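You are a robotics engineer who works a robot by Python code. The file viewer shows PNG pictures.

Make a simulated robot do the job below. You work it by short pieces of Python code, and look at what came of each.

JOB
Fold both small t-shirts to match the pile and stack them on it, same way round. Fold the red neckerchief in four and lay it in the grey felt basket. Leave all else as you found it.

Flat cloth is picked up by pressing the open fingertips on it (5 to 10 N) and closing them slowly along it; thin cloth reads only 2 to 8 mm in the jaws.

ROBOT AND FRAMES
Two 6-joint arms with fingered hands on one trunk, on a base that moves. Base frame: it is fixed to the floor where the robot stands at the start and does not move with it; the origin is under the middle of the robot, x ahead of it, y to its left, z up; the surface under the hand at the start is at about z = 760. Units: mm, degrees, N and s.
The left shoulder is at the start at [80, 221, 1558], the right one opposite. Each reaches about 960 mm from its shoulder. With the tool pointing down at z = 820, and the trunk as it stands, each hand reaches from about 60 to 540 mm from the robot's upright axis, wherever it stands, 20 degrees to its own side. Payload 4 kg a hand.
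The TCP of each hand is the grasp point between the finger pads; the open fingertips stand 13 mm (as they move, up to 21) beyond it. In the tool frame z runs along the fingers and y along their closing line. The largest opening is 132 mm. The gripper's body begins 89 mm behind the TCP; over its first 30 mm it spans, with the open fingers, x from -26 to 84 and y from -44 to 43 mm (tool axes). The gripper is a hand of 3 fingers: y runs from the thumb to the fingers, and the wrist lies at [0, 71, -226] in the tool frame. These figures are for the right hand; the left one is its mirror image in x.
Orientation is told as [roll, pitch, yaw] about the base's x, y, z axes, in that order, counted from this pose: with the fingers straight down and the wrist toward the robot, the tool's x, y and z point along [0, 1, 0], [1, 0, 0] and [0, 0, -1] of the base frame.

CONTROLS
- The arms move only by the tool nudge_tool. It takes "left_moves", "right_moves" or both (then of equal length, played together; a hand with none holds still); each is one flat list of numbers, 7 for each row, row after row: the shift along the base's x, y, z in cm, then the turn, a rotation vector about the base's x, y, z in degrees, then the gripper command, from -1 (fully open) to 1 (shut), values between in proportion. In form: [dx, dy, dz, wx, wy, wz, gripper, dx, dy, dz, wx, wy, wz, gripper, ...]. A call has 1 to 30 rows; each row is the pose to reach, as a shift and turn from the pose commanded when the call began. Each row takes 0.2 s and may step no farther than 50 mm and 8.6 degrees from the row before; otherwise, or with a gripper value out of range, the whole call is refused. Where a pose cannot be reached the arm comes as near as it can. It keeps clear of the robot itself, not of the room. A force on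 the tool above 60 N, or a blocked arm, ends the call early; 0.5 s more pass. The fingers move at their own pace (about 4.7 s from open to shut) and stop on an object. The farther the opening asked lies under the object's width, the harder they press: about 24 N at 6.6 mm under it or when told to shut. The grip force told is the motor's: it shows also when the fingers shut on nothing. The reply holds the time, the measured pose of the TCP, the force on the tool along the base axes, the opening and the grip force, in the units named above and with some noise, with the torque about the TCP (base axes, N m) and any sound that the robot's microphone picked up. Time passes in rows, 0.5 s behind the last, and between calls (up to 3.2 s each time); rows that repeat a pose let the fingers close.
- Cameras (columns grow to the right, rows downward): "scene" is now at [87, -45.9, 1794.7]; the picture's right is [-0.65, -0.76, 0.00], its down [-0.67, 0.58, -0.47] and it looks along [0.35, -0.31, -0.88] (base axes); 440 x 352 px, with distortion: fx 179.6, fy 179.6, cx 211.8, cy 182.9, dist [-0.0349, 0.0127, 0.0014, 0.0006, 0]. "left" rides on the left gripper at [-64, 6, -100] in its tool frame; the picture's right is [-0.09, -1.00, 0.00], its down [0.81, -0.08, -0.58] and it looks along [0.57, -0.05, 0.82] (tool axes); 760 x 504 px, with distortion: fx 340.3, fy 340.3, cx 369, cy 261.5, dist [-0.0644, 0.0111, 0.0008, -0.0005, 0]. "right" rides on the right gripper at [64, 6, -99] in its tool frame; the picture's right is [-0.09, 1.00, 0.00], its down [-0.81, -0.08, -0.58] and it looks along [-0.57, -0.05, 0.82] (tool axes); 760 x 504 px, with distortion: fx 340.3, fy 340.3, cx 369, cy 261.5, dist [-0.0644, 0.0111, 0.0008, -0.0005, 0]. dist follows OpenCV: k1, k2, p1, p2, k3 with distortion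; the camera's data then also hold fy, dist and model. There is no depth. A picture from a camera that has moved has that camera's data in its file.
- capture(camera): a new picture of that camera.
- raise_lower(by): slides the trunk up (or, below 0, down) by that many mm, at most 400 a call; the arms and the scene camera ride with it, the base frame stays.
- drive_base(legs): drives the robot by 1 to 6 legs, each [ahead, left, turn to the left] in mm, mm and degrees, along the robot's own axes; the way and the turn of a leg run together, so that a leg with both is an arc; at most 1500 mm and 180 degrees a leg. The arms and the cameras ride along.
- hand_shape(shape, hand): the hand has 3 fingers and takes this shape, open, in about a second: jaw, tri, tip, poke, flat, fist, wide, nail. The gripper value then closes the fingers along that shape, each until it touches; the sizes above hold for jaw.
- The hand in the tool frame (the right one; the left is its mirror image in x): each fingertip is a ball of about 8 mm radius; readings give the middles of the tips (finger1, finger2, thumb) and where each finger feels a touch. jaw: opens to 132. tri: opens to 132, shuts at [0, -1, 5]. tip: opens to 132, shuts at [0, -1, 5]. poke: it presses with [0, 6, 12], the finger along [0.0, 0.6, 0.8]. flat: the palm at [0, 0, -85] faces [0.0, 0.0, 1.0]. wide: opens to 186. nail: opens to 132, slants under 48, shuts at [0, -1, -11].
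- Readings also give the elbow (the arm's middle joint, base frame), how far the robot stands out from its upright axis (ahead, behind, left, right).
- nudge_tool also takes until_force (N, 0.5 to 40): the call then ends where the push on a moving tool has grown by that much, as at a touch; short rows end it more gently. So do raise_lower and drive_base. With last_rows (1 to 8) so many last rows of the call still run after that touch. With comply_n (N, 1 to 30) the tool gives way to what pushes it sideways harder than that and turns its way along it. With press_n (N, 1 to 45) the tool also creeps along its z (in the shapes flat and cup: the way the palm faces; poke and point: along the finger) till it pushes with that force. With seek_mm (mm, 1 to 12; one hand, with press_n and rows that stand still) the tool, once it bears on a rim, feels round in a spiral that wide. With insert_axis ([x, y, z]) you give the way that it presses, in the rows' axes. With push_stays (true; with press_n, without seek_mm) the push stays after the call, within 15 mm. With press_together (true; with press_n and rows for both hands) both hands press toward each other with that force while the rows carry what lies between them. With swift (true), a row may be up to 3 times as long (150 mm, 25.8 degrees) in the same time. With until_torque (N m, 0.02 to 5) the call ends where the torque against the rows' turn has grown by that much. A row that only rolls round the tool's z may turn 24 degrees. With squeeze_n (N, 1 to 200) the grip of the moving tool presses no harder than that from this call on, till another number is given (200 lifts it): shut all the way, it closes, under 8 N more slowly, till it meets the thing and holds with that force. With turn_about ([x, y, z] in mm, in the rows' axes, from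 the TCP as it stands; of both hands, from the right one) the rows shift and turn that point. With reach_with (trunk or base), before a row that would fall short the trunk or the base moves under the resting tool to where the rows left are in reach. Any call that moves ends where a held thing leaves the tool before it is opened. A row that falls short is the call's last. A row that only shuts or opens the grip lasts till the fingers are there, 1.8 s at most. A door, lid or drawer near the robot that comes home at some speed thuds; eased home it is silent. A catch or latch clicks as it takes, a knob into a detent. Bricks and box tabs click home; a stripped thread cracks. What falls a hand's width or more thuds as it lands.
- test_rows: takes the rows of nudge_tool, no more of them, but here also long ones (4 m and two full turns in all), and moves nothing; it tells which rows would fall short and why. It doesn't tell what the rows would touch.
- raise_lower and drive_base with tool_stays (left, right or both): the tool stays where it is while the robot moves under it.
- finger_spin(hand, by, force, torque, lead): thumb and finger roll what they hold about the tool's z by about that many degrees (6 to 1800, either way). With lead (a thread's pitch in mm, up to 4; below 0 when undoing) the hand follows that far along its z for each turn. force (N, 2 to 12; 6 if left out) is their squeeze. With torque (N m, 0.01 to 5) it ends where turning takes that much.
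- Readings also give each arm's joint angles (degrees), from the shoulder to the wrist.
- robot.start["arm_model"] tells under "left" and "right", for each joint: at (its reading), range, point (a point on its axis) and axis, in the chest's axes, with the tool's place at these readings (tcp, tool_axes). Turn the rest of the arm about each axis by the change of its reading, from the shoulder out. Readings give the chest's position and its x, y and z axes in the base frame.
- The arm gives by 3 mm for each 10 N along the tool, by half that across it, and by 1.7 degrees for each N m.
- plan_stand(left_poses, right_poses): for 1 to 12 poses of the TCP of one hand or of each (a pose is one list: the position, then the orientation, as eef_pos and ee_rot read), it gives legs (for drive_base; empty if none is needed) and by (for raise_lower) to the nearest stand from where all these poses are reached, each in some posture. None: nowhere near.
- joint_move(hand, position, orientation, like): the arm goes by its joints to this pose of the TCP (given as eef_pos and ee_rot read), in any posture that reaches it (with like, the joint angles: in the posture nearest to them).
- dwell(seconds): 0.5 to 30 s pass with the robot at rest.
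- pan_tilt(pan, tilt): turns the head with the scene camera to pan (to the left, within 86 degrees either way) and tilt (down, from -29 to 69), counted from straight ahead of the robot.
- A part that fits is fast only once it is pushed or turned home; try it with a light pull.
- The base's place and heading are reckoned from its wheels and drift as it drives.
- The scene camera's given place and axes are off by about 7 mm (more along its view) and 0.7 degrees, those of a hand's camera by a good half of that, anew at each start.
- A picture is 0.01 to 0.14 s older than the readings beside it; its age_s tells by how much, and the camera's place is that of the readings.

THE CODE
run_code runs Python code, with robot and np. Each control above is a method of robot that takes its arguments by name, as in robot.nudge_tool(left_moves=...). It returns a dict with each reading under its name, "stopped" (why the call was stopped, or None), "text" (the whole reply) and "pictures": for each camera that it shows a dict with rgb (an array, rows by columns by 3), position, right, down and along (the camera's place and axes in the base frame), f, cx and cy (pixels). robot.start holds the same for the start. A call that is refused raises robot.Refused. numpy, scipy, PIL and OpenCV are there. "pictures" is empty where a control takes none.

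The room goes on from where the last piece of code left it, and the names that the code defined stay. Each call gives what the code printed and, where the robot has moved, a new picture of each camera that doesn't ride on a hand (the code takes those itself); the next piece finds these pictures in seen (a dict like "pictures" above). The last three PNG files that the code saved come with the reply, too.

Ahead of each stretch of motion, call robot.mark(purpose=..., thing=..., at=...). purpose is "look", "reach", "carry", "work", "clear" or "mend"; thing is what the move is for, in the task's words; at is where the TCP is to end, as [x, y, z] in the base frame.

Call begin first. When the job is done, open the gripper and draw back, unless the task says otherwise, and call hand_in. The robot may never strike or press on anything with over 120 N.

Request:
begin()

```text
The code runs in /workdir/runs/start0.
time_s: 0.0
left_eef_pos: [558.2, 104.1, 882.4]
left_ee_rot: [0.0, 0.1, 0.0]
left_contact_force: [0.0, 0.0, 0.0]
left_wrist_torque: [0.0, 0.0, 0.0]
left_width: 132.0
left_finger_force: 0.1
left_shape: jaw
left_fingertips: [[-11.8, 74.0, 4.8], [11.5, 74.9, 4.5], [0.2, -74.8, 4.9]]
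left_joint angles: [-12.0, 38.8, 0.0, 26.2, 7.9, -104.1, 11.2]
left_elbow: [339.0, 166.0, 1289.0]
right_eef_pos: [474.9, -389.8, 883.2]
right_ee_rot: [0.1, 0.0, 0.0]
right_contact_force: [0.0, 0.0, 0.0]
right_wrist_torque: [0.0, 0.0, 0.0]
right_width: 132.0
right_finger_force: 0.0
right_shape: jaw
right_fingertips: [[11.8, 73.2, 5.2], [-10.7, 73.4, 4.6], [0.6, -74.7, 4.7]]
right_joint angles: [20.0, 20.3, 0.0, 57.7, -14.0, -115.4, -21.7]
right_elbow: [235.0, -277.0, 1219.0]
trunk travel left (down, up): [-810.0, 30.0]
robot x, y, heading: [1.0, 1.6, 0.1]
stands out: [690.0, 290.0, 300.0, 440.0]
chest position: [4.7, -1.2, 1557.8]
chest axes: [[1.0, 0.0, -0.003], [0.0, 1.0, 0.0008], [0.003, -0.0008, 1.0]]
head pan, tilt: [-40.8, 62.0]
at 0 s; pictures: scene
```

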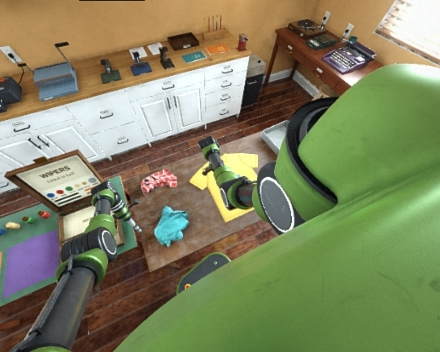

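```python
import numpy as np, cv2
from PIL import Image
print(robot.start.keys())
def save(p,name,s=1):
    im=Image.fromarray(p['rgb'])
    if s!=1: im=im.resize((int(im.width*s),int(im.height*s)),Image.LANCZOS)
    im.save(name)
P={}
for c in ['scene','left','right']:
    r=robot.capture(camera=c)
    P[c]=r['pictures'][c]
    print(c,{k:v for k,v in P[c].items() if k!='rgb'})
save(P['scene'],'s.png',3);save(P['left'],'l.png',1.5);save(P['right'],'r.png',1.5)
print(robot.start['arm_model'])
```

```text
dict_keys(['stopped', 'text', 'time_s', 'left_eef_pos', 'left_ee_rot', 'left_contact_force', 'left_wrist_torque', 'left_width', 'left_finger_force', 'left_shape', 'left_fingertips', 'left_joint angles', 'left_elbow', 'right_eef_pos', 'right_ee_rot', 'right_contact_force', 'right_wrist_torque', 'right_width', 'right_finger_force', 'right_shape', 'right_fingertips', 'right_joint angles', 'right_elbow', 'trunk travel left (down, up)', 'robot x, y, heading', 'stands out', 'chest position', 'chest axes', 'head pan, tilt', 'pictures', 'arm_model'])
scene {'position': array([  87. ,  -45.9, 1794.7]), 'right': array([-0.6529, -0.7574,  0.0014]), 'down': array([-0.6702,  0.5768, -0.4671]), 'along': array([ 0.353 , -0.3059, -0.8842]), 'f': 179.6, 'cx': 211.8, 'cy': 182.9, 'fy': 179.6, 'dist': array([-0.0349,  0.0127,  0.0014,  0.0006,  0.    ]), 'model': 'radial', 'age_s': 0.04}
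left {'position': array([564.2,  39. , 981.8]), 'right': array([-9.958e-01, -9.150e-02, -2.000e-04]), 'down': array([-0.075 ,  0.8143,  0.5755]), 'along': array([-0.0525,  0.5732, -0.8177]), 'f': 340.3, 'cx': 369.0, 'cy': 261.5, 'fy': 340.3, 'dist': array([-0.0644,  0.0111,  0.0008, -0.0005,  0.    ]), 'model': 'radial', 'age_s': 0.039}
right {'position': array([ 480.6, -326.5,  982.8]), 'right': array([ 0.9956, -0.0934,  0.0011]), 'down': array([-0.077 , -0.8149,  0.5744]), 'along': array([-0.0527, -0.5719, -0.8186]), 'f': 340.3, 'cx': 369.0, 'cy': 261.5, 'fy': 340.3, 'dist': array([-0.0644,  0.0111,  0.0008, -0.0005,  0.    ]), 'model': 'radial', 'age_s': 0.015}
{'left': {'at': [-12.0, 38.76, 0.0, 26.16, 7.89, -104.07, 11.17], 'range': [[-107.0, 107.0], [-66.0, 124.0], [0.0, 0.0], [2.0, 147.0], [-164.0, 164.0], [-115.0, 115.0], [-172.0, 172.0]], 'point': [[75.0, 222.1, 103.8], [75.3, 222.0, 0.2], [144.5, 207.3, -87.3], [334.7, 166.9, -267.6], [416.2, 149.5, -348.1], [622.5, 105.7, -446.1], [577.8, 105.6, -499.9]], 'axis': [[-0.003, 0.0008, 1.0], [-0.2079, -0.9782, 0.0001], [0.0, 0.0, 0.0], [-0.2079, -0.9782, 0.0001], [-0.8872, 0.1886, 0.4211], [-0.1494, -0.9809, 0.1247], [0.6391, 0.0005, 0.7691]], 'slides': [False, False, False, False, False, False, False], 'tcp': [552.9, 105.5, -672.0], 'tool_axes': [[0.0004, 1.0, -0.0009], [1.0, -0.0004, 0.0048], [0.0048, -0.0009, -1.0]]}, 'right': {'at': [20.0, 20.26, 0.0, 57.71, -14.03, -115.4, -21.74], 'range': [[-107.0, 107.0], [-66.0, 124.0], [0.0, 0.0], [2.0, 147.0], [-164.0, 164.0], [-115.0, 115.0], [-172.0, 172.0]], 'point': [[75.0, -219.5, 104.1], [75.3, -219.6, 0.5], [112.2, -233.0, -104.9], [231.8, -276.5, -337.6], [325.1, -310.4, -397.2], [539.0, -388.3, -445.0], [494.3, -388.3, -498.9]], 'axis': [[0.003, -0.0008, -1.0],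 [-0.342, -0.9397, -0.0003], [0.0, 0.0, 0.0], [-0.342, -0.9397, -0.0003], [0.9197, -0.3347, -0.2054], [-0.285, -0.9288, 0.237], [-0.6384, -0.0005, -0.7697]], 'slides': [False, False, False, False, False, False, False], 'tcp': [469.6, -388.4, -671.0], 'tool_axes': [[-0.0001, 1.0, -0.0006], [1.0, 0.0001, 0.0057], [0.0057, -0.0006, -1.0]]}}
at 0 s; pictures: s.png, l.png, r.png
```

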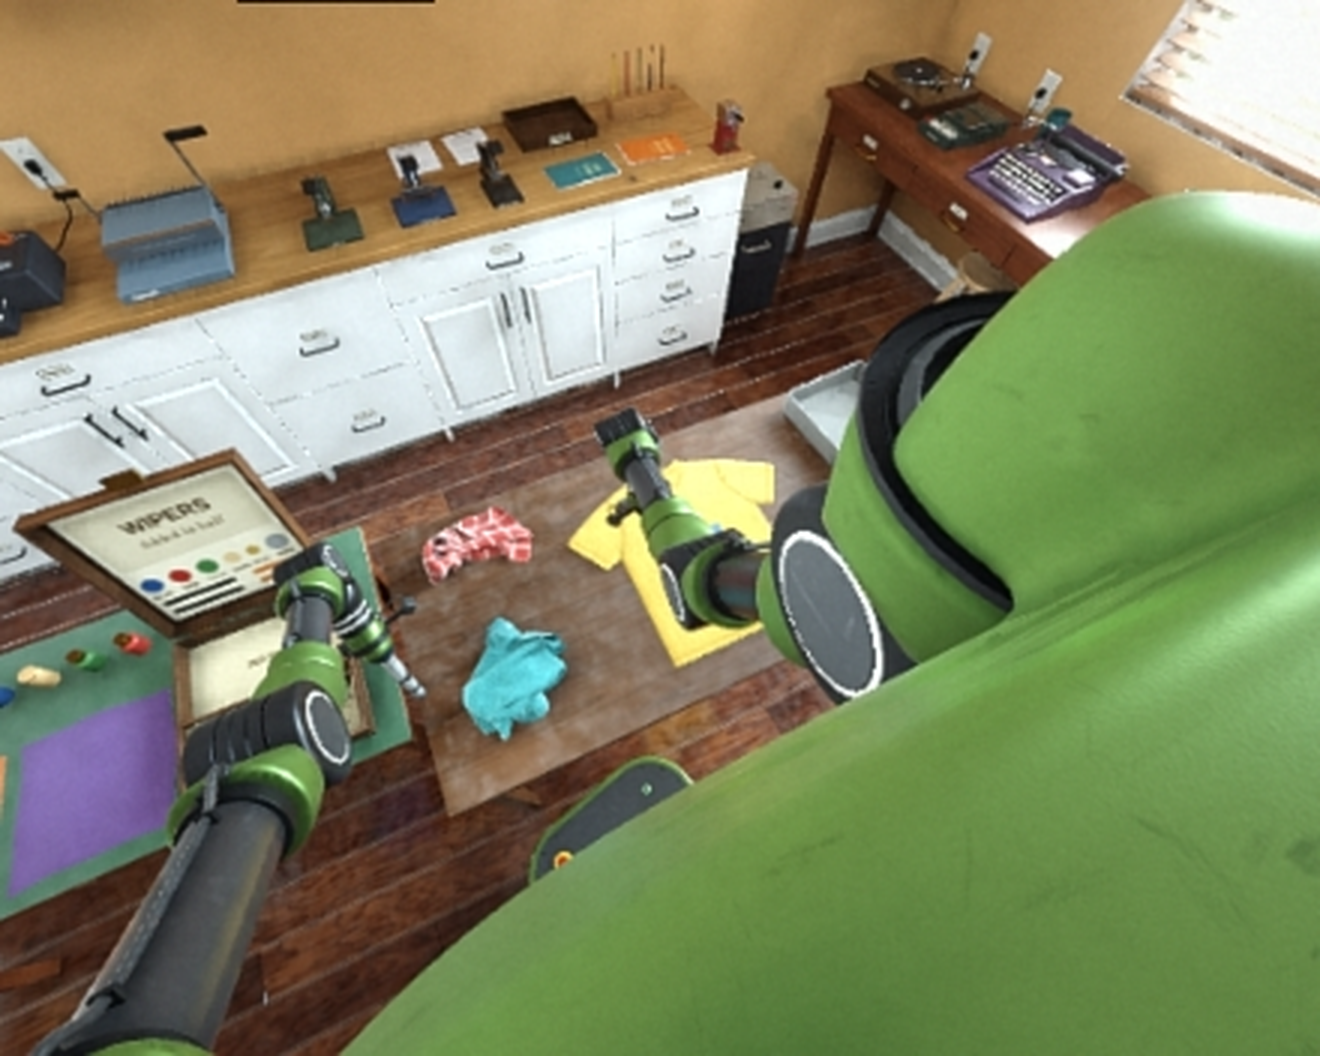

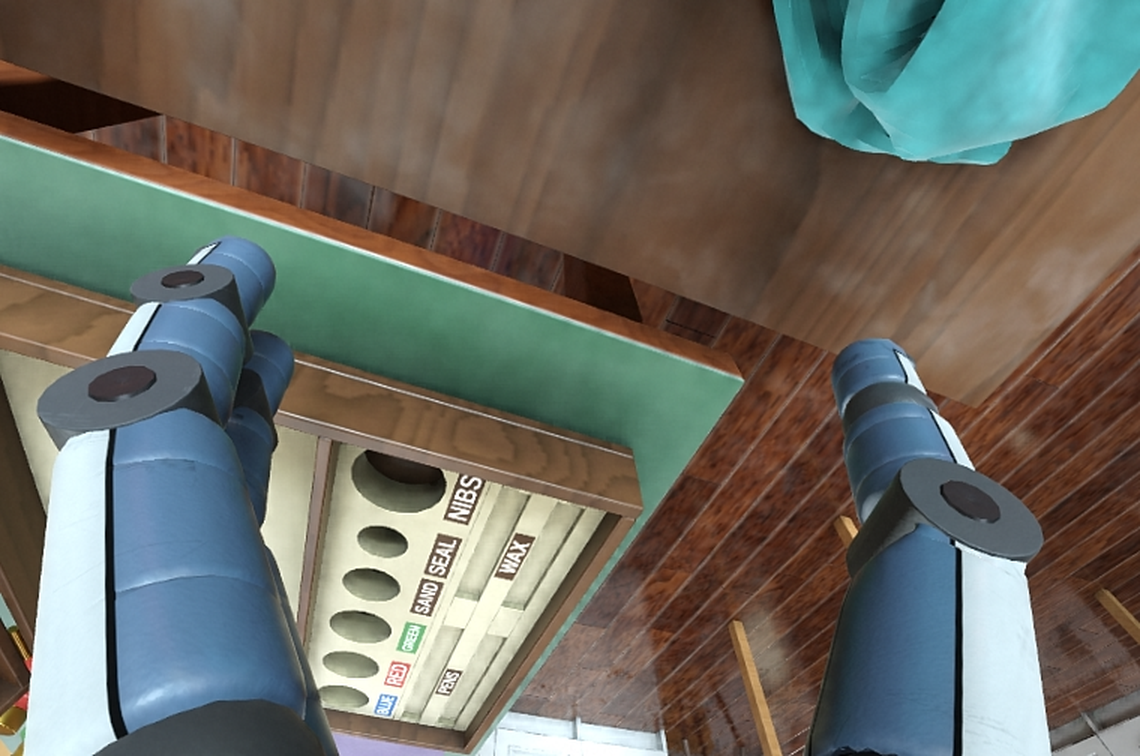

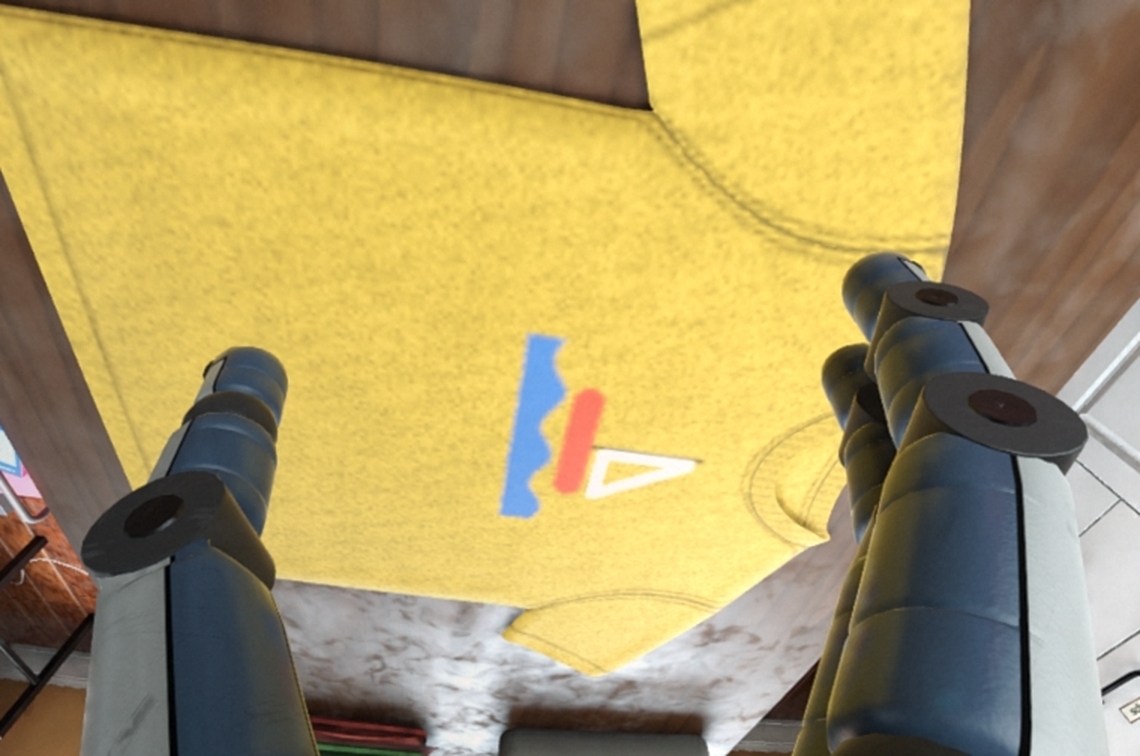

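```python
def K(p): return np.array([[p['f'],0,p['cx']],[0,p.get('fy',p['f']),p['cy']],[0,0,1.]])
def Rm(p): return np.array([p['right'],p['down'],p['along']],float)
def ray(p,u,v):
    n=cv2.undistortPointsIter(np.array([[[u,v]]],float),K(p),np.array(p['dist'],float),None,None,(3,50,1e-9))[0,0]
    return Rm(p).T@np.array([n[0],n[1],1.])
def bp(p,u,v,z=760):
    d=ray(p,u,v); o=np.array(p['position'],float); return o+d*(z-o[2])/d[2]
def proj(p,X):
    X=np.asarray(X,float); c=(X-np.array(p['position']))@Rm(p).T
    zz=np.where(c[...,2]>1e-3,c[...,2],np.nan)
    x=c[...,0]/zz;y=c[...,1]/zz
    k1,k2,p1,p2,k3=p['dist']; r2=x*x+y*y; rad=1+k1*r2+k2*r2**2+k3*r2**3
    xd=x*rad+2*p1*x*y+p2*(r2+2*x*x); yd=y*rad+p1*(r2+2*y*y)+2*p2*x*y
    out=np.stack([p['f']*xd+p['cx'],p['fy']*yd+p['cy']],-1)
    out[~(r2<5)]=-1000
    return out
def top(p,x0,x1,y0,y1,z=760,s=1.0,name=None,grid=100):
    # picture: up=+x, left=+y
    xs=np.arange(x1,x0,-1/s); ys=np.arange(y1,y0,-1/s)
    Y,X=np.meshgrid(ys,xs); uv=proj(p,np.stack([X,Y,np.full_like(X,z)],-1)).astype(np.float32)
    im=cv2.remap(p['rgb'],uv[...,0],uv[...,1],cv2.INTER_CUBIC)
    if grid:
        im=im.copy()
        for x in np.arange(np.ceil(x0/grid)*grid,x1,grid):
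            r=int((x1-x)*s); ov=im.copy(); cv2.line(ov,(0,r),(im.shape[1],r),(255,255,255),1); im=cv2.addWeighted(ov,.35,im,.65,0); cv2.putText(im,str(int(x)),(2,r-2),0,.45,(0,255,255),1)
        for y in np.arange(np.ceil(y0/grid)*grid,y1,grid):
            c=int((y1-y)*s); ov=im.copy(); cv2.line(ov,(c,0),(c,im.shape[0]),(255,255,255),1); im=cv2.addWeighted(ov,.35,im,.65,0); cv2.putText(im,str(int(y)),(c+2,12),0,.45,(0,255,255),1)
    if name: Image.fromarray(im).save(name)
    return im
top(P['scene'],0,1100,-1200,600,s=.8,name='t.png')
top(P['right'],100,900,-1300,-200,s=1.2,name='t2.png')
for uv in [(450,815),(395,600),(785,395),(677,667),(569,545),(610,570),(772,465),(772,503)]:
    print(uv,bp(P['scene'],uv[0]/3-.33,uv[1]/3-.33).round())
```

```text
(450, 815) [317. 182. 760.]
(395, 600) [739.  54. 760.]
(785, 395) [ 592. -989.  760.]
(677, 667) [ 253. -295.  760.]
(569, 545) [ 605. -300.  760.]
(610, 570) [ 500. -329.  760.]
(772, 465) [ 462. -797.  760.]
(772, 503) [ 390. -717.  760.]
at 0 s; pictures: t.png, t2.png
```

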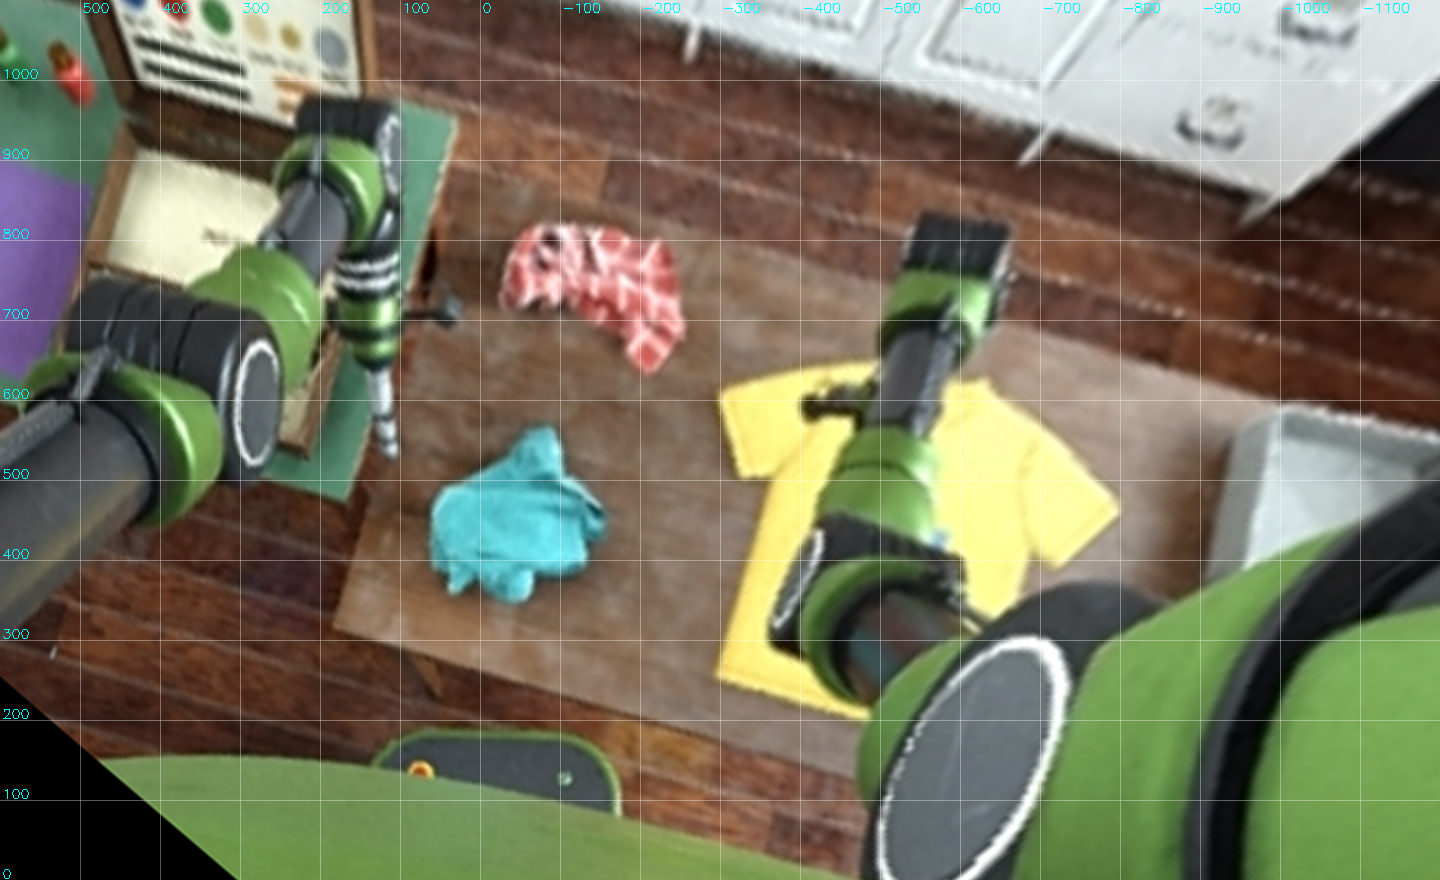

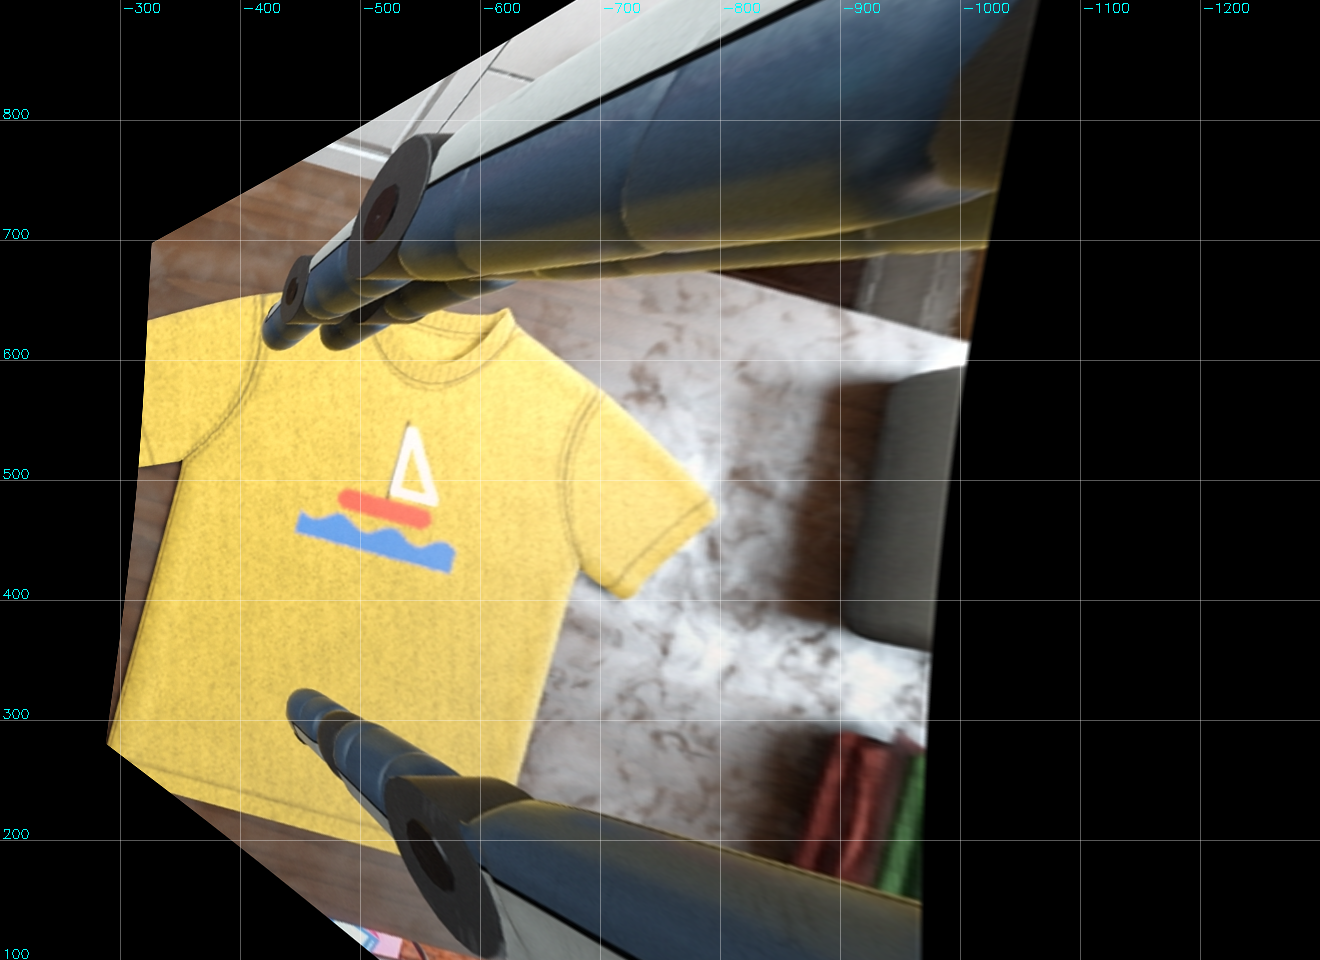

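```python
p=P['right']
for uv in [(45,540),(0,590),(90,620),(0,730),(45,518),(60,660)]:
    print(uv,bp(p,uv[0]/1.5,uv[1]/1.5,0).round(),bp(p,uv[0]/1.5,uv[1]/1.5,400).round())
Image.fromarray(p['rgb'][250:504,0:380]).resize((1140,762),Image.LANCZOS).save('a.png')
top(P['left'],100,1000,-200,500,s=1.2,name='t2.png')
top(P['scene'],-600,1200,-1400,800,z=0,s=.6,name='t.png')
```

```text
(45, 540) [-1247. -1431.    -0.] [-544. -981.  400.]
(0, 590) [-1626. -1682.     0.] [ -769. -1130.   400.]
(90, 620) [-1398. -1881.    -0.] [ -633. -1248.   400.]
(0, 730) [-2606. -2849.     0.] [-1350. -1823.   400.]
(45, 518) [-1172. -1332.     0.] [-499. -923.  400.]
(60, 660) [-1741. -2166.     0.] [ -837. -1417.   400.]
at 0 s; pictures: a.png, t2.png, t.png
```

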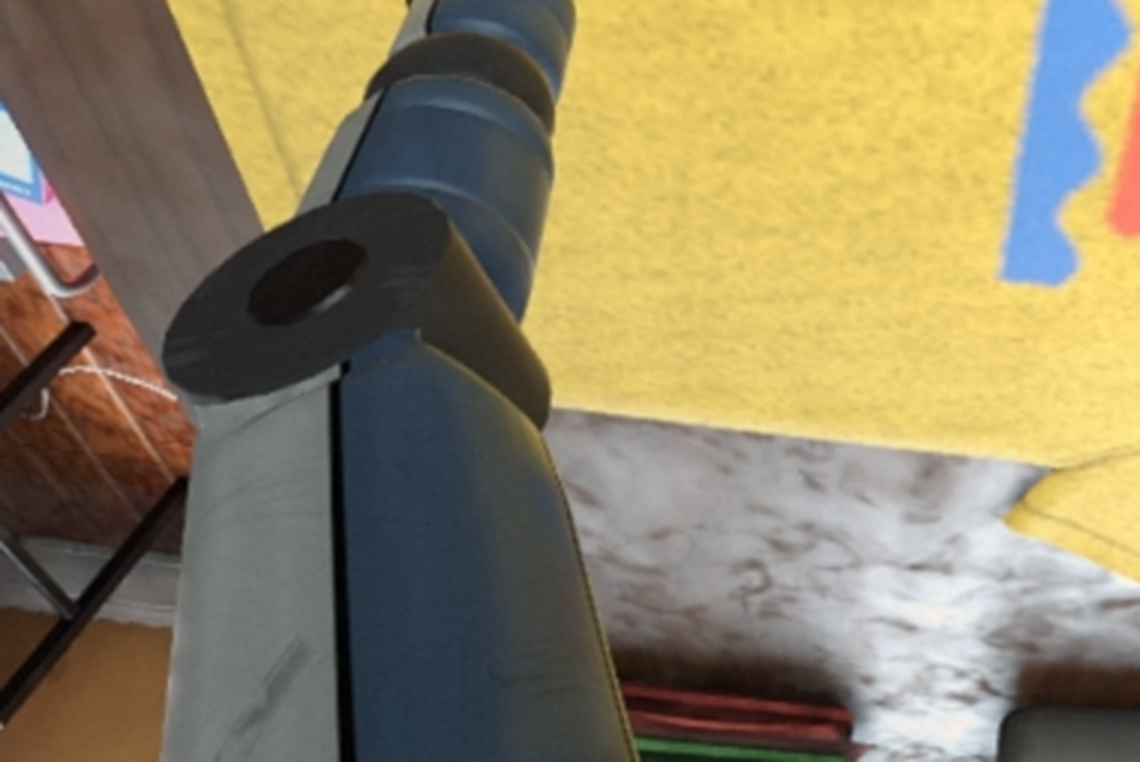

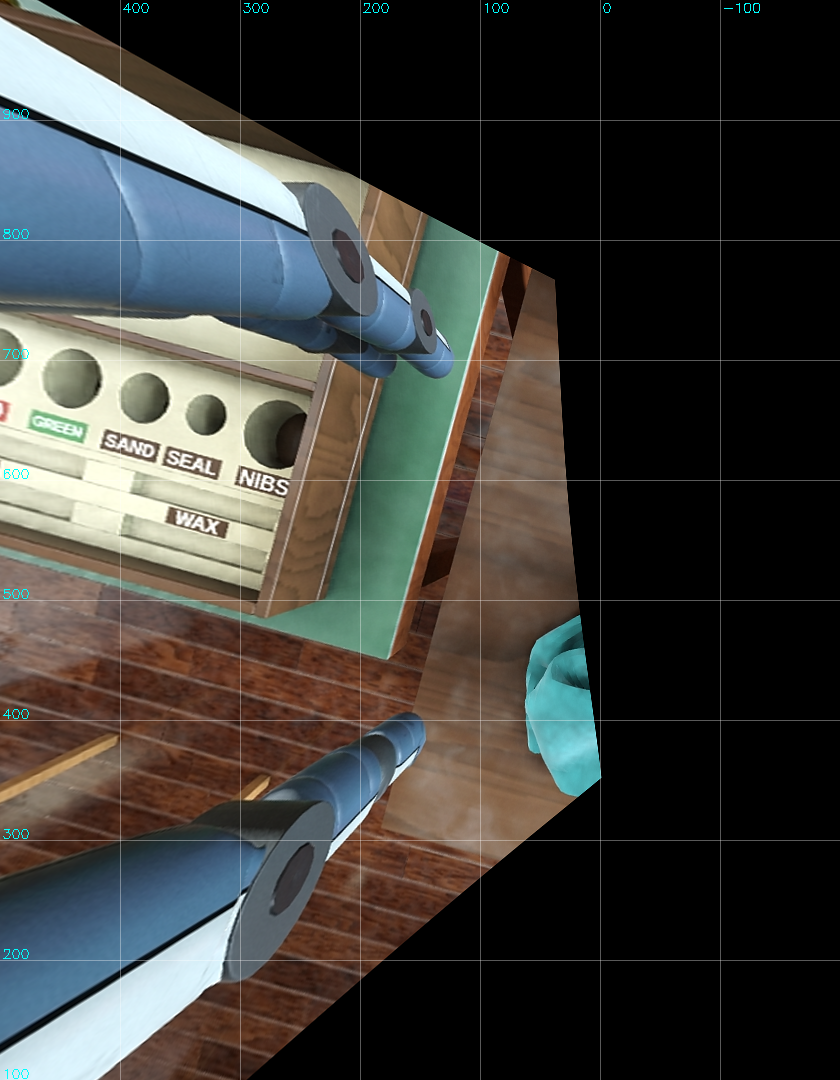

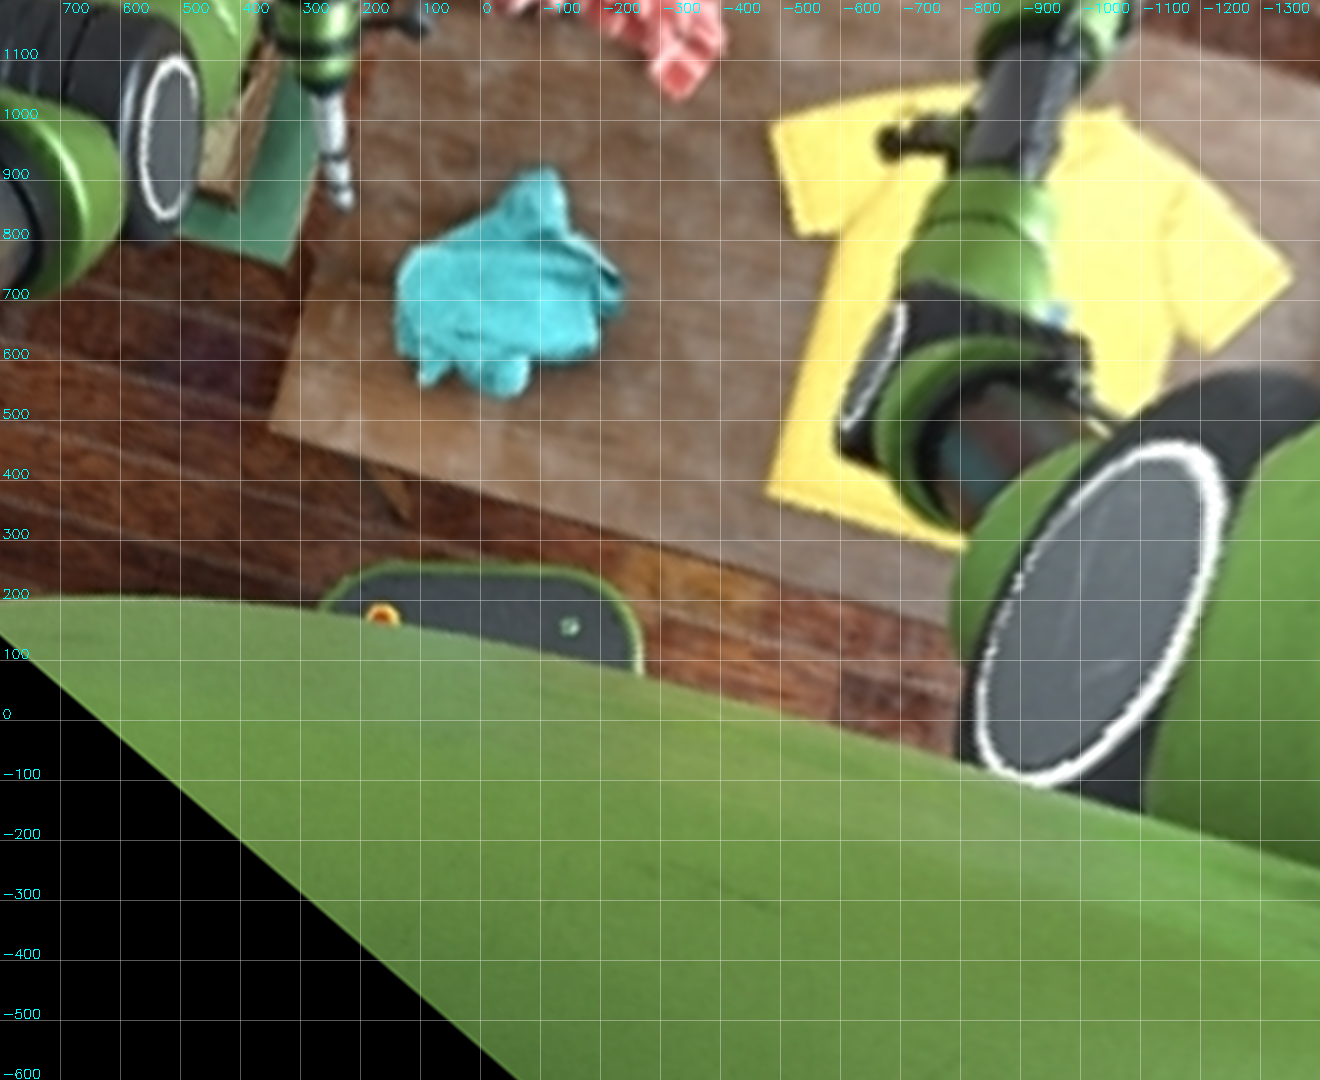

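```python
from scipy.spatial.transform import Rotation as Rot
from scipy.optimize import least_squares
AM=robot.start['arm_model']
R0=np.array([[0,1,0],[1,0,0],[0,0,-1.]]).T
def rpy2R(r): return Rot.from_euler('xyz',r,degrees=True).as_matrix()@R0
def R2rpy(R): return Rot.from_matrix(R@R0.T).as_euler('xyz',degrees=True)
def rod(a,t):
    Kx=np.array([[0,-a[2],a[1]],[a[2],0,-a[0]],[-a[1],a[0],0]]); return np.eye(3)+np.sin(t)*Kx+(1-np.cos(t))*Kx@Kx
def fk(h,q,pts=False):
    m=AM[h]; R=np.eye(3); t=np.zeros(3); out=[]
    for i in range(7):
        a=np.array(m['axis'][i]); p=np.array(m['point'][i]); out.append(R@p+t)
        if np.linalg.norm(a)<.5: continue
        Ri=rod(a/np.linalg.norm(a),np.radians(q[i]-m['at'][i]))
        t=R@(p-Ri@p)+t; R=R@Ri
    pos=R@np.array(m['tcp'])+t; Rt=R@np.array(m['tool_axes']).T
    return (pos,Rt,out) if pts else (pos,Rt)
IDX=[0,1,3,4,5,6]
def ik(h,pos,R,q0=None):
    # pos,R in chest frame
    m=AM[h]; rg=np.array(m['range'])[IDX]
    q0=np.array(m['at'] if q0 is None else q0,float)
    def f(x):
        q=np.zeros(7);q[IDX]=x; p,Rt=fk(h,q)
        return np.r_[p-pos,200*Rot.from_matrix(Rt@R.T).as_rotvec()]
    s=least_squares(f,np.clip(q0[IDX],rg[:,0]+.1,rg[:,1]-.1),bounds=(rg[:,0],rg[:,1]),max_nfev=40)
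    q=np.zeros(7);q[IDX]=s.x
    return q,np.linalg.norm(s.fun)
# reach map for right hand, tool down at z=772, for various trunk heights and yaws
import time;t0=time.time()
for cz in [1558,1400,1250]:
  for yaw in [0,45,90,135,180,-45,-90]:
    s=''
    for y in [100,-100,-300]:
        ok=[]
        for x in range(300,851,50):
            best=9e9
            for q0 in ([20,20,0,57,-14,-110,-21],[0,30,0,50,0,-50,yaw],[0,30,0,50,0,-50,-yaw]):
                q,e=ik('right',np.array([x-5,y,772-cz]),rpy2R([0,0,yaw]),q0); best=min(best,e)
                if e<1:break
            ok.append('#' if best<1 else '.')
        s+='  y%d '%y+''.join(ok)
    print(cz,yaw,s)
print(time.time()-t0)
```

```text
1558 0   y100 #...........  y-100 ###.........  y-300 ####........
1558 45   y100 ............  y-100 ####........  y-300 ####........
1558 90   y100 #...........  y-100 ####........  y-300 #####.......
1558 135   y100 ##..........  y-100 ######......  y-300 ######......
1558 180   y100 ####........  y-100 ######......  y-300 ######......
1558 -45   y100 ##..........  y-100 ####........  y-300 ####........
1558 -90   y100 ####........  y-100 #####.......  y-300 #####.......
1400 0   y100 ...##.......  y-100 ............  y-300 ......#.....
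1400 45   y100 ....#.......  y-100 ......#.....  y-300 #...###.....
1400 90   y100 ...##.......  y-100 .######.....  y-300 ########....
1400 135   y100 #######.....  y-100 #########...  y-300 #########...
1400 180   y100 ########....  y-100 #########...  y-300 #########...
1400 -45   y100 ######......  y-100 #######.....  y-300 ......#.....
1400 -90   y100 #######.....  y-100 ########....  y-300 ########....
1250 0   y100 ............  y-100 ............  y-300 ............
1250 45   y100 ............  y-100 ............  y-300 ........#...
1250 90   y100 ......#.....  y-100 ......###...  y-300 ##########..
1250 135   y100 ..######....  y-100 ##########..  y-300 ###########.
1250 180   y100 #########...  y-100 ###########.  y-300 ###########.
1250 -45   y100 ########....  y-100 ........#...  y-300 ............
1250 -90   y100 #########...  y-100 ##########..  y-300 ......###...
72.58370876312256
at 0 s; pictures: none, as the robot has not moved
```

```python
def unit(a): a=np.array(a,float); return a/np.linalg.norm(a)
def sub1(w,a,b):
    a=a-w*(w@a); b=b-w*(w@b); return np.arctan2(w@np.cross(a,b),a@b)
GE={}
for h in ['left','right']:
    m=AM[h]; pt=np.array(m['point']); ax=[unit(a) if np.linalg.norm(a)>.5 else None for a in m['axis']]
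    Rt=np.array(m['tool_axes']).T; U,_,Vt=np.linalg.svd(Rt); Rt=U@Vt
    GE[h]=dict(S=pt[1],E=pt[3],W=pt[5],ax=ax,Rt=Rt,wt=Rt.T@(pt[5]-np.array(m['tcp'])),at=np.array(m['at']),rg=np.array(m['range']))
def aik(h,pos,R):
    g=GE[h]; ax=g['ax']; W=pos+R@g['wt']; d=W-g['S']
    l1=np.linalg.norm(g['E']-g['S']); l2=np.linalg.norm(g['W']-g['E']); D=np.linalg.norm(d)
    if D>l1+l2-.2: return []
    t0=sub1(ax[0],g['W']-g['S'],d); Ra=rod(ax[0],t0)
    bend=np.arccos(np.clip((D*D-l1*l1-l2*l2)/(2*l1*l2),-1,1)); b0=sub1(ax[3],g['E']-g['S'],g['W']-g['E'])
    t3=bend-b0; R3=rod(ax[3],t3); W1=g['E']+R3@(g['W']-g['E'])-g['S']
    t1=sub1(ax[1],W1,Ra.T@d); Rarm=Ra@rod(ax[1],t1)@R3
    M=Rarm.T@R@g['Rt'].T
    w1,w2,w3=ax[4],ax[5],ax[6]; u=w3; v=M@w3
    c=w1@w2; al=(c*(w2@u)-w1@v)/(c*c-1); be=(c*(w1@v)-w2@u)/(c*c-1); cr=np.cross(w1,w2)
    g2=(1-al*al-be*be-2*al*be*c)/(cr@cr); out=[]
    for sg in (1,-1):
        z=al*w1+be*w2+sg*np.sqrt(max(g2,0))*cr
        t5=sub1(w2,u,z); t4=sub1(w1,z,v); M6=(rod(w1,t4)@rod(w2,t5)).T@M; t6=sub1(w3,w2,M6@w2)
        q=g['at']+np.degrees([t0,t1,0,t3,t4,t5,t6]); q=(q+180)%360-180
        mg=min(min(q[i]-g['rg'][i,0],g['rg'][i,1]-q[i]) for i in IDX)
        out.append((q,mg))
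    return out
print(aik('right',np.array(AM['right']['tcp']),GE['right']['Rt']),GE['right']['wt'])
for cz in [1480,1400,1320]:
  for yaw in [0,45,90,135,180,-135,-90,-45]:
    s=''
    for y in [100,-100,-250,-400]:
        ok=''
        for x in range(300,851,50):
            so=aik('right',np.array([x-5,y,772-cz]),rpy2R([0,0,yaw]))
            a=[('A' if q[5]<0 else 'B') for q,mg in so if mg>1]
            ok+='.' if not a else (a[0] if len(a)==1 else '#')
        s+='  y%d '%y+ok
    print(cz,'%4d'%yaw,s)
```

```text
[(array([  20.        ,   20.26000009,    0.        ,   57.7099998 ,
        -14.02999999, -115.3999999 ,  -21.73999997]), np.float64(-0.39999990002243635)), (array([ 20.        ,  20.26000009,   0.        ,  57.7099998 ,
       165.96724884, 115.3906112 , 158.25105053]), np.float64(-1.9672488360947682))] [-4.24834140e-02  7.06870545e+01 -2.25600772e+02]
1480    0   y100 ###.........  y-100 ...AA.......  y-250 ....A.......  y-400 ##AAA.......
1480   45   y100 AAA.........  y-100 ...AA.......  y-250 ######......  y-400 #####.......
1480   90   y100 ###.........  y-100 ######......  y-250 #######.....  y-400 #######.....
1480  135   y100 #####.......  y-100 #######.....  y-250 ########....  y-400 AA#####.....
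1480  180   y100 ######......  y-100 ######A#....  y-250 AAAA........  y-400 ########....
1480 -135   y100 AA..AA......  y-100 ########....  y-250 ########....  y-400 #######.....
1480  -90   y100 ######......  y-100 #######.....  y-250 #######.....  y-400 ######......
1480  -45   y100 ####........  y-100 ######......  y-250 ######......  y-400 ...AA.......
1400    0   y100 ...##.......  y-100 ............  y-250 ......A.....  y-400 ............
1400   45   y100 ....A.......  y-100 ......#.....  y-250 .....##.....  y-400 #######.....
1400   90   y100 ...##.......  y-100 .######.....  y-250 ########....  y-400 ########....
1400  135   y100 ######......  y-100 #########...  y-250 #########...  y-400 AAA######...
1400  180   y100 ########....  y-100 ###AAAAAA...  y-250 AA..........  y-400 #########...
1400 -135   y100 A...AAA#....  y-100 #########...  y-250 #########...  y-400 ########....
1400  -90   y100 #######.....  y-100 ########....  y-250 ########....  y-400 ...####.....
1400  -45   y100 ######......  y-100 #######.....  y-250 ......#.....  y-400 .....A......
1320    0   y100 ............  y-100 ............  y-250 ............  y-400 ............
1320   45   y100 ............  y-100 .......#....  y-250 .......#....  y-400 #.....##....
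1320   90   y100 .....#......  y-100 .....###....  y-250 #########...  y-400 #########...
1320  135   y100 .#######....  y-100 ##########..  y-250 ##########..  y-400 .AAA######..
1320  180   y100 #########...  y-100 ###AAAAAAA..  y-250 AA..........  y-400 #####AAAAA..
1320 -135   y100 A...AAAA#...  y-100 A#########..  y-250 ##########..  y-400 #########...
1320  -90   y100 ########....  y-100 #########...  y-250 ..#######...  y-400 .....###....
1320  -45   y100 #######.....  y-100 .......#....  y-250 .......#....  y-400 ............
at 0 s; pictures: none, as the robot has not moved
```

```python
TH=-14.5
RT=Rot.from_euler('z',TH,degrees=True).as_matrix()   # table -> base
def T2B(p): return RT@np.array(p,float)
def B2T(p): return RT.T@np.array(p,float)
def TR(yaw,pitch=0,roll=0): return RT@rpy2R([roll,pitch,yaw])   # orientation given in table axes -> base
ST=dict(robot.start)
GRIP={'left':-1.,'right':-1.}
def upd(r):
    for k,v in r.items():
        if k!='pictures': ST[k]=v
    return r
def cur(h): return np.array(ST[h+'_eef_pos'],float),rpy2R(ST[h+'_ee_rot'])
def show(r=None):
    r=r or ST
    print('t',r['time_s'],'stopped',r.get('stopped'),'chestT',B2T(ST['chest position']).round(),'base',ST['robot x, y, heading'])
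    for h in ['left','right']:
        p,R=cur(h); print(' ',h,'T',B2T(p).round(1),'rpy',R2rpy(RT.T@R).round(1),'F',B2T(ST[h+'_contact_force']).round(1),'w',ST[h+'_width'],'gf',ST[h+'_finger_force'],'q',np.round(ST[h+'_joint angles']).astype(int))
def rows_from(h,poses,grips):
    p0,Rr=cur(h); out=[]
    for (p,R),g in zip(poses,grips):
        out+=list((p-p0)/10)+list(Rot.from_matrix(R@Rr.T).as_rotvec(degrees=True))+[float(g)]
    return [float(x) for x in out]
def lin(h,p,R,n):
    p0,Rr=cur(h); rv=Rot.from_matrix(R@Rr.T).as_rotvec()
    return [(p0+(p-p0)*s,Rot.from_rotvec(rv*s).as_matrix()@Rr) for s in np.arange(1,n+1)/n]
L=rows_from('left',lin('left',np.array([400,300,1020.]),rpy2R([0,-22,0]),7),[-1]*7)
Rr_=rows_from('right',lin('right',np.array([430,-360,1060.]),rpy2R([0,-28,0]),7),[-1]*7)
print(robot.test_rows(left_moves=L,right_moves=Rr_)['text'])
```

```text
left hand would fall short: row 1, 2, 3, 4, 5, 6, 7 (row 1: joint 5 at its end (1 is at the shoulder); short by 3.0 mm and 0.0 degrees; no clear posture reaches the last pose from here; it does with the base 300.0 mm ahead and 0.0 to the left; it does with the tool turned by [10.0, -11.0, 4.0] degrees about the base axes; with reach_with the robot looks for a place from which the rows are in reach)
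right hand would fall short: row 1, 2, 3, 4, 5, 6, 7 (row 1: joint 5 at its end (1 is at the shoulder); short by 26.0 mm and 4.0 degrees; no clear posture reaches the last pose from here; it does with the base 300.0 mm ahead and 0.0 to the left; it does with the tool turned by [0.0, -15.0, 0.0] degrees about the base axes; with reach_with the robot looks for a place from which the rows are in reach)
left fingertips at the last pose, as now bent (base frame): [[468.0, 289.0, 1045.0], [468.0, 313.0, 1045.0], [330.0, 301.0, 990.0]]
right fingertips at the last pose, as now bent (base frame): [[497.0, -347.0, 1091.0], [497.0, -371.0, 1092.0], [365.0, -359.0, 1022.0]]
at 0 s; pictures: scene
```

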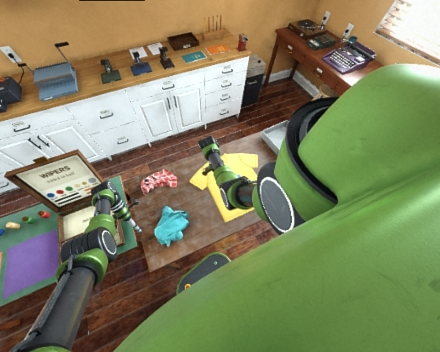

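```python
def chest(): return np.array(ST['chest position'],float),np.array(ST['chest axes'],float).T
def qpath(h,poses,q0=None,ch=None):
    c,Rc=ch or chest(); q=np.array(ST[h+'_joint angles'] if q0 is None else q0,float); out=[]
    for p,R in poses:
        so=aik(h,Rc.T@(p-c),Rc.T@R)
        if not so: out.append((None,-99,0)); continue
        qq,mg=min(so,key=lambda s:np.abs(s[0]-q).sum()); out.append((qq,mg,np.abs(qq-q).max())); q=qq
    return out
def chk(h,poses,**k):
    o=qpath(h,poses,**k); print(h,'min margin %.0f max step %.0f'%(min(x[1] for x in o),max(x[2] for x in o)),'end q',None if o[-1][0] is None else o[-1][0].round())
    return o
pl=lin('left',np.array([480,300,1000.]),rpy2R([0,-45,0]),7); pr=lin('right',np.array([480,-360,1040.]),rpy2R([0,-48,0]),7)
chk('left',pl);chk('right',pr)
print(robot.test_rows(left_moves=rows_from('left',pl,[-1]*7),right_moves=rows_from('right',pr,[-1]*7))['text'])
```

```text
left min margin 1 max step 28 end q [ 15. -12.   0. 113.   1. -96. -15.]
right min margin -1 max step 13 end q [ 26. -10.   0. 116.   4. -99. -26.]
right hand would fall short: row 1, 2, 3 (row 1: joint 5 at its end (1 is at the shoulder); short by 21.0 mm and 6.0 degrees; another posture of the arm reaches the last pose; with reach_with the robot looks for a place from which the rows are in reach)
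left fingertips at the last pose, as now bent (base frame): [[534.0, 289.0, 1050.0], [534.0, 313.0, 1050.0], [428.0, 301.0, 946.0]]
right fingertips at the last pose, as now bent (base frame): [[532.0, -347.0, 1093.0], [532.0, -371.0, 1093.0], [432.0, -359.0, 983.0]]
at 0 s; pictures: scene
```

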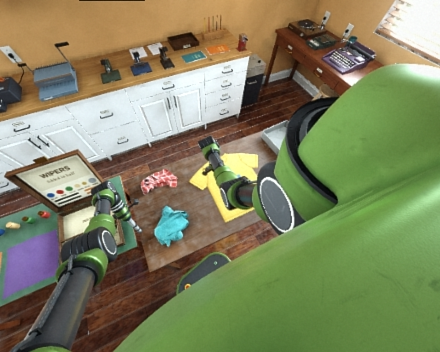

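```python
def ease(n,e=.5):
    s=np.arange(1,n+1)/n; return (1-e)*s+e*(3*s*s-2*s**3)
def jposes(h,p,R,n,like=None):
    c,Rc=chest(); q0=np.array(ST[h+'_joint angles'],float)
    so=[s for s in aik(h,Rc.T@(p-c),Rc.T@R) if s[1]>0]
    assert so,'no ik '+h
    q1=min(so,key=lambda s:np.abs(s[0]-(q0 if like is None else like)).sum())[0]
    p0,Rr=cur(h); pf,Rf=fk(h,q0); dp=p0-(c+Rc@pf); dR=Rot.from_matrix(Rr@(Rc@Rf).T).as_rotvec()
    out=[]
    for s in ease(n):
        pf,Rf=fk(h,q0+(q1-q0)*s); out.append((c+Rc@pf+dp*(1-s),Rot.from_rotvec(dR*(1-s)).as_matrix()@Rot.from_matrix(Rc@Rf).as_matrix()))
    return out
def steps(h,poses):
    a=[cur(h)]+list(poses)
    return max(np.linalg.norm(a[i+1][0]-a[i][0]) for i in range(len(poses))),max(np.degrees(Rot.from_matrix(a[i+1][1]@a[i][1].T).magnitude()) for i in range(len(poses)))
pl=jposes('left',np.array([470,270,1000.]),rpy2R([0,-45,0]),8); pr=jposes('right',np.array([480,-360,1040.]),rpy2R([0,-48,0]),8)
print(steps('left',pl),steps('right',pr))
L=rows_from('left',pl,[-1]*8);Rr_=rows_from('right',pr,[-1]*8)
t=robot.test_rows(left_moves=L,right_moves=Rr_)['text'];print(t)
if 'short' not in t:
    robot.mark(purpose='look',thing='pile of folded t-shirts',at=[274,-861,1040])
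    upd(robot.nudge_tool(left_moves=L,right_moves=Rr_));show()
    def leg_to(uv,head=TH):
        x,y,hd=ST['robot x, y, heading']; D=T2B([uv[0],uv[1],0])[:2]-[x,y]; dth=np.radians(head-hd)
        a=np.radians(hd)+dth/2; k=np.sinc(dth/2/np.pi)
        return [float((D[0]*np.cos(a)+D[1]*np.sin(a))/k),float((-D[0]*np.sin(a)+D[1]*np.cos(a))/k),float(head-hd)]
    lg=leg_to([-10,-420]);print(lg)
    upd(robot.drive_base(legs=[lg]));show()
    upd(robot.pan_tilt(pan=0,tilt=62))
    for c in ['scene','left','right']: P[c]=robot.capture(camera=c)['pictures'][c]
    save(P['scene'],'s.png',3);save(P['left'],'l.png',1.5);save(P['right'],'r.png',1.5)
```

```text
(np.float64(45.41832154964018), np.float64(7.103320618390169)) (np.float64(31.724531606172675), np.float64(7.4245840641991805))
every row is in reach
left fingertips at the last pose, as now bent (base frame): [[524.0, 259.0, 1050.0], [524.0, 283.0, 1050.0], [418.0, 271.0, 946.0]]
right fingertips at the last pose, as now bent (base frame): [[532.0, -347.0, 1093.0], [532.0, -371.0, 1093.0], [432.0, -359.0, 983.0]]
t 2.9 stopped None chestT [   2.    0. 1558.] base [1.0, 1.6, 0.1]
  left T [ 384.8  379.4 1001.5] rpy [  0.1 -44.9  14.5] F [-0.3 -1.4 -2.3] w 132.0 gf 0.1 q [ 10 -15   0 116   1 -96 -10]
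  right T [ 553.3 -228.2 1040.6] rpy [ -0.5 -47.9  14.9] F [-0.9 -4.  -0.7] w 132.0 gf 0.1 q [  26  -10    0  117    3 -100  -26]
[-64.25135323206106, -418.16817698662163, -14.6]
t 5.8 stopped None chestT [  -9. -422. 1558.] base [-116.6, -406.4, -14.8]
  left T [ 457.6 -153.5 1000.8] rpy [ -0.1 -44.9  -0.1] F [-1.3 -0.5 -1.8] w 132.0 gf 0.1 q [ 10 -15   0 116   1 -96 -10]
  right T [ 466.7 -783.7 1041.4] rpy [ -0.6 -47.9   0.4] F [-1.9 -3.2 -1.3] w 132.0 gf 0.0 q [  26  -10    0  117    3 -100  -26]
at 7 s; pictures: scene, s.png, l.png, r.png
```

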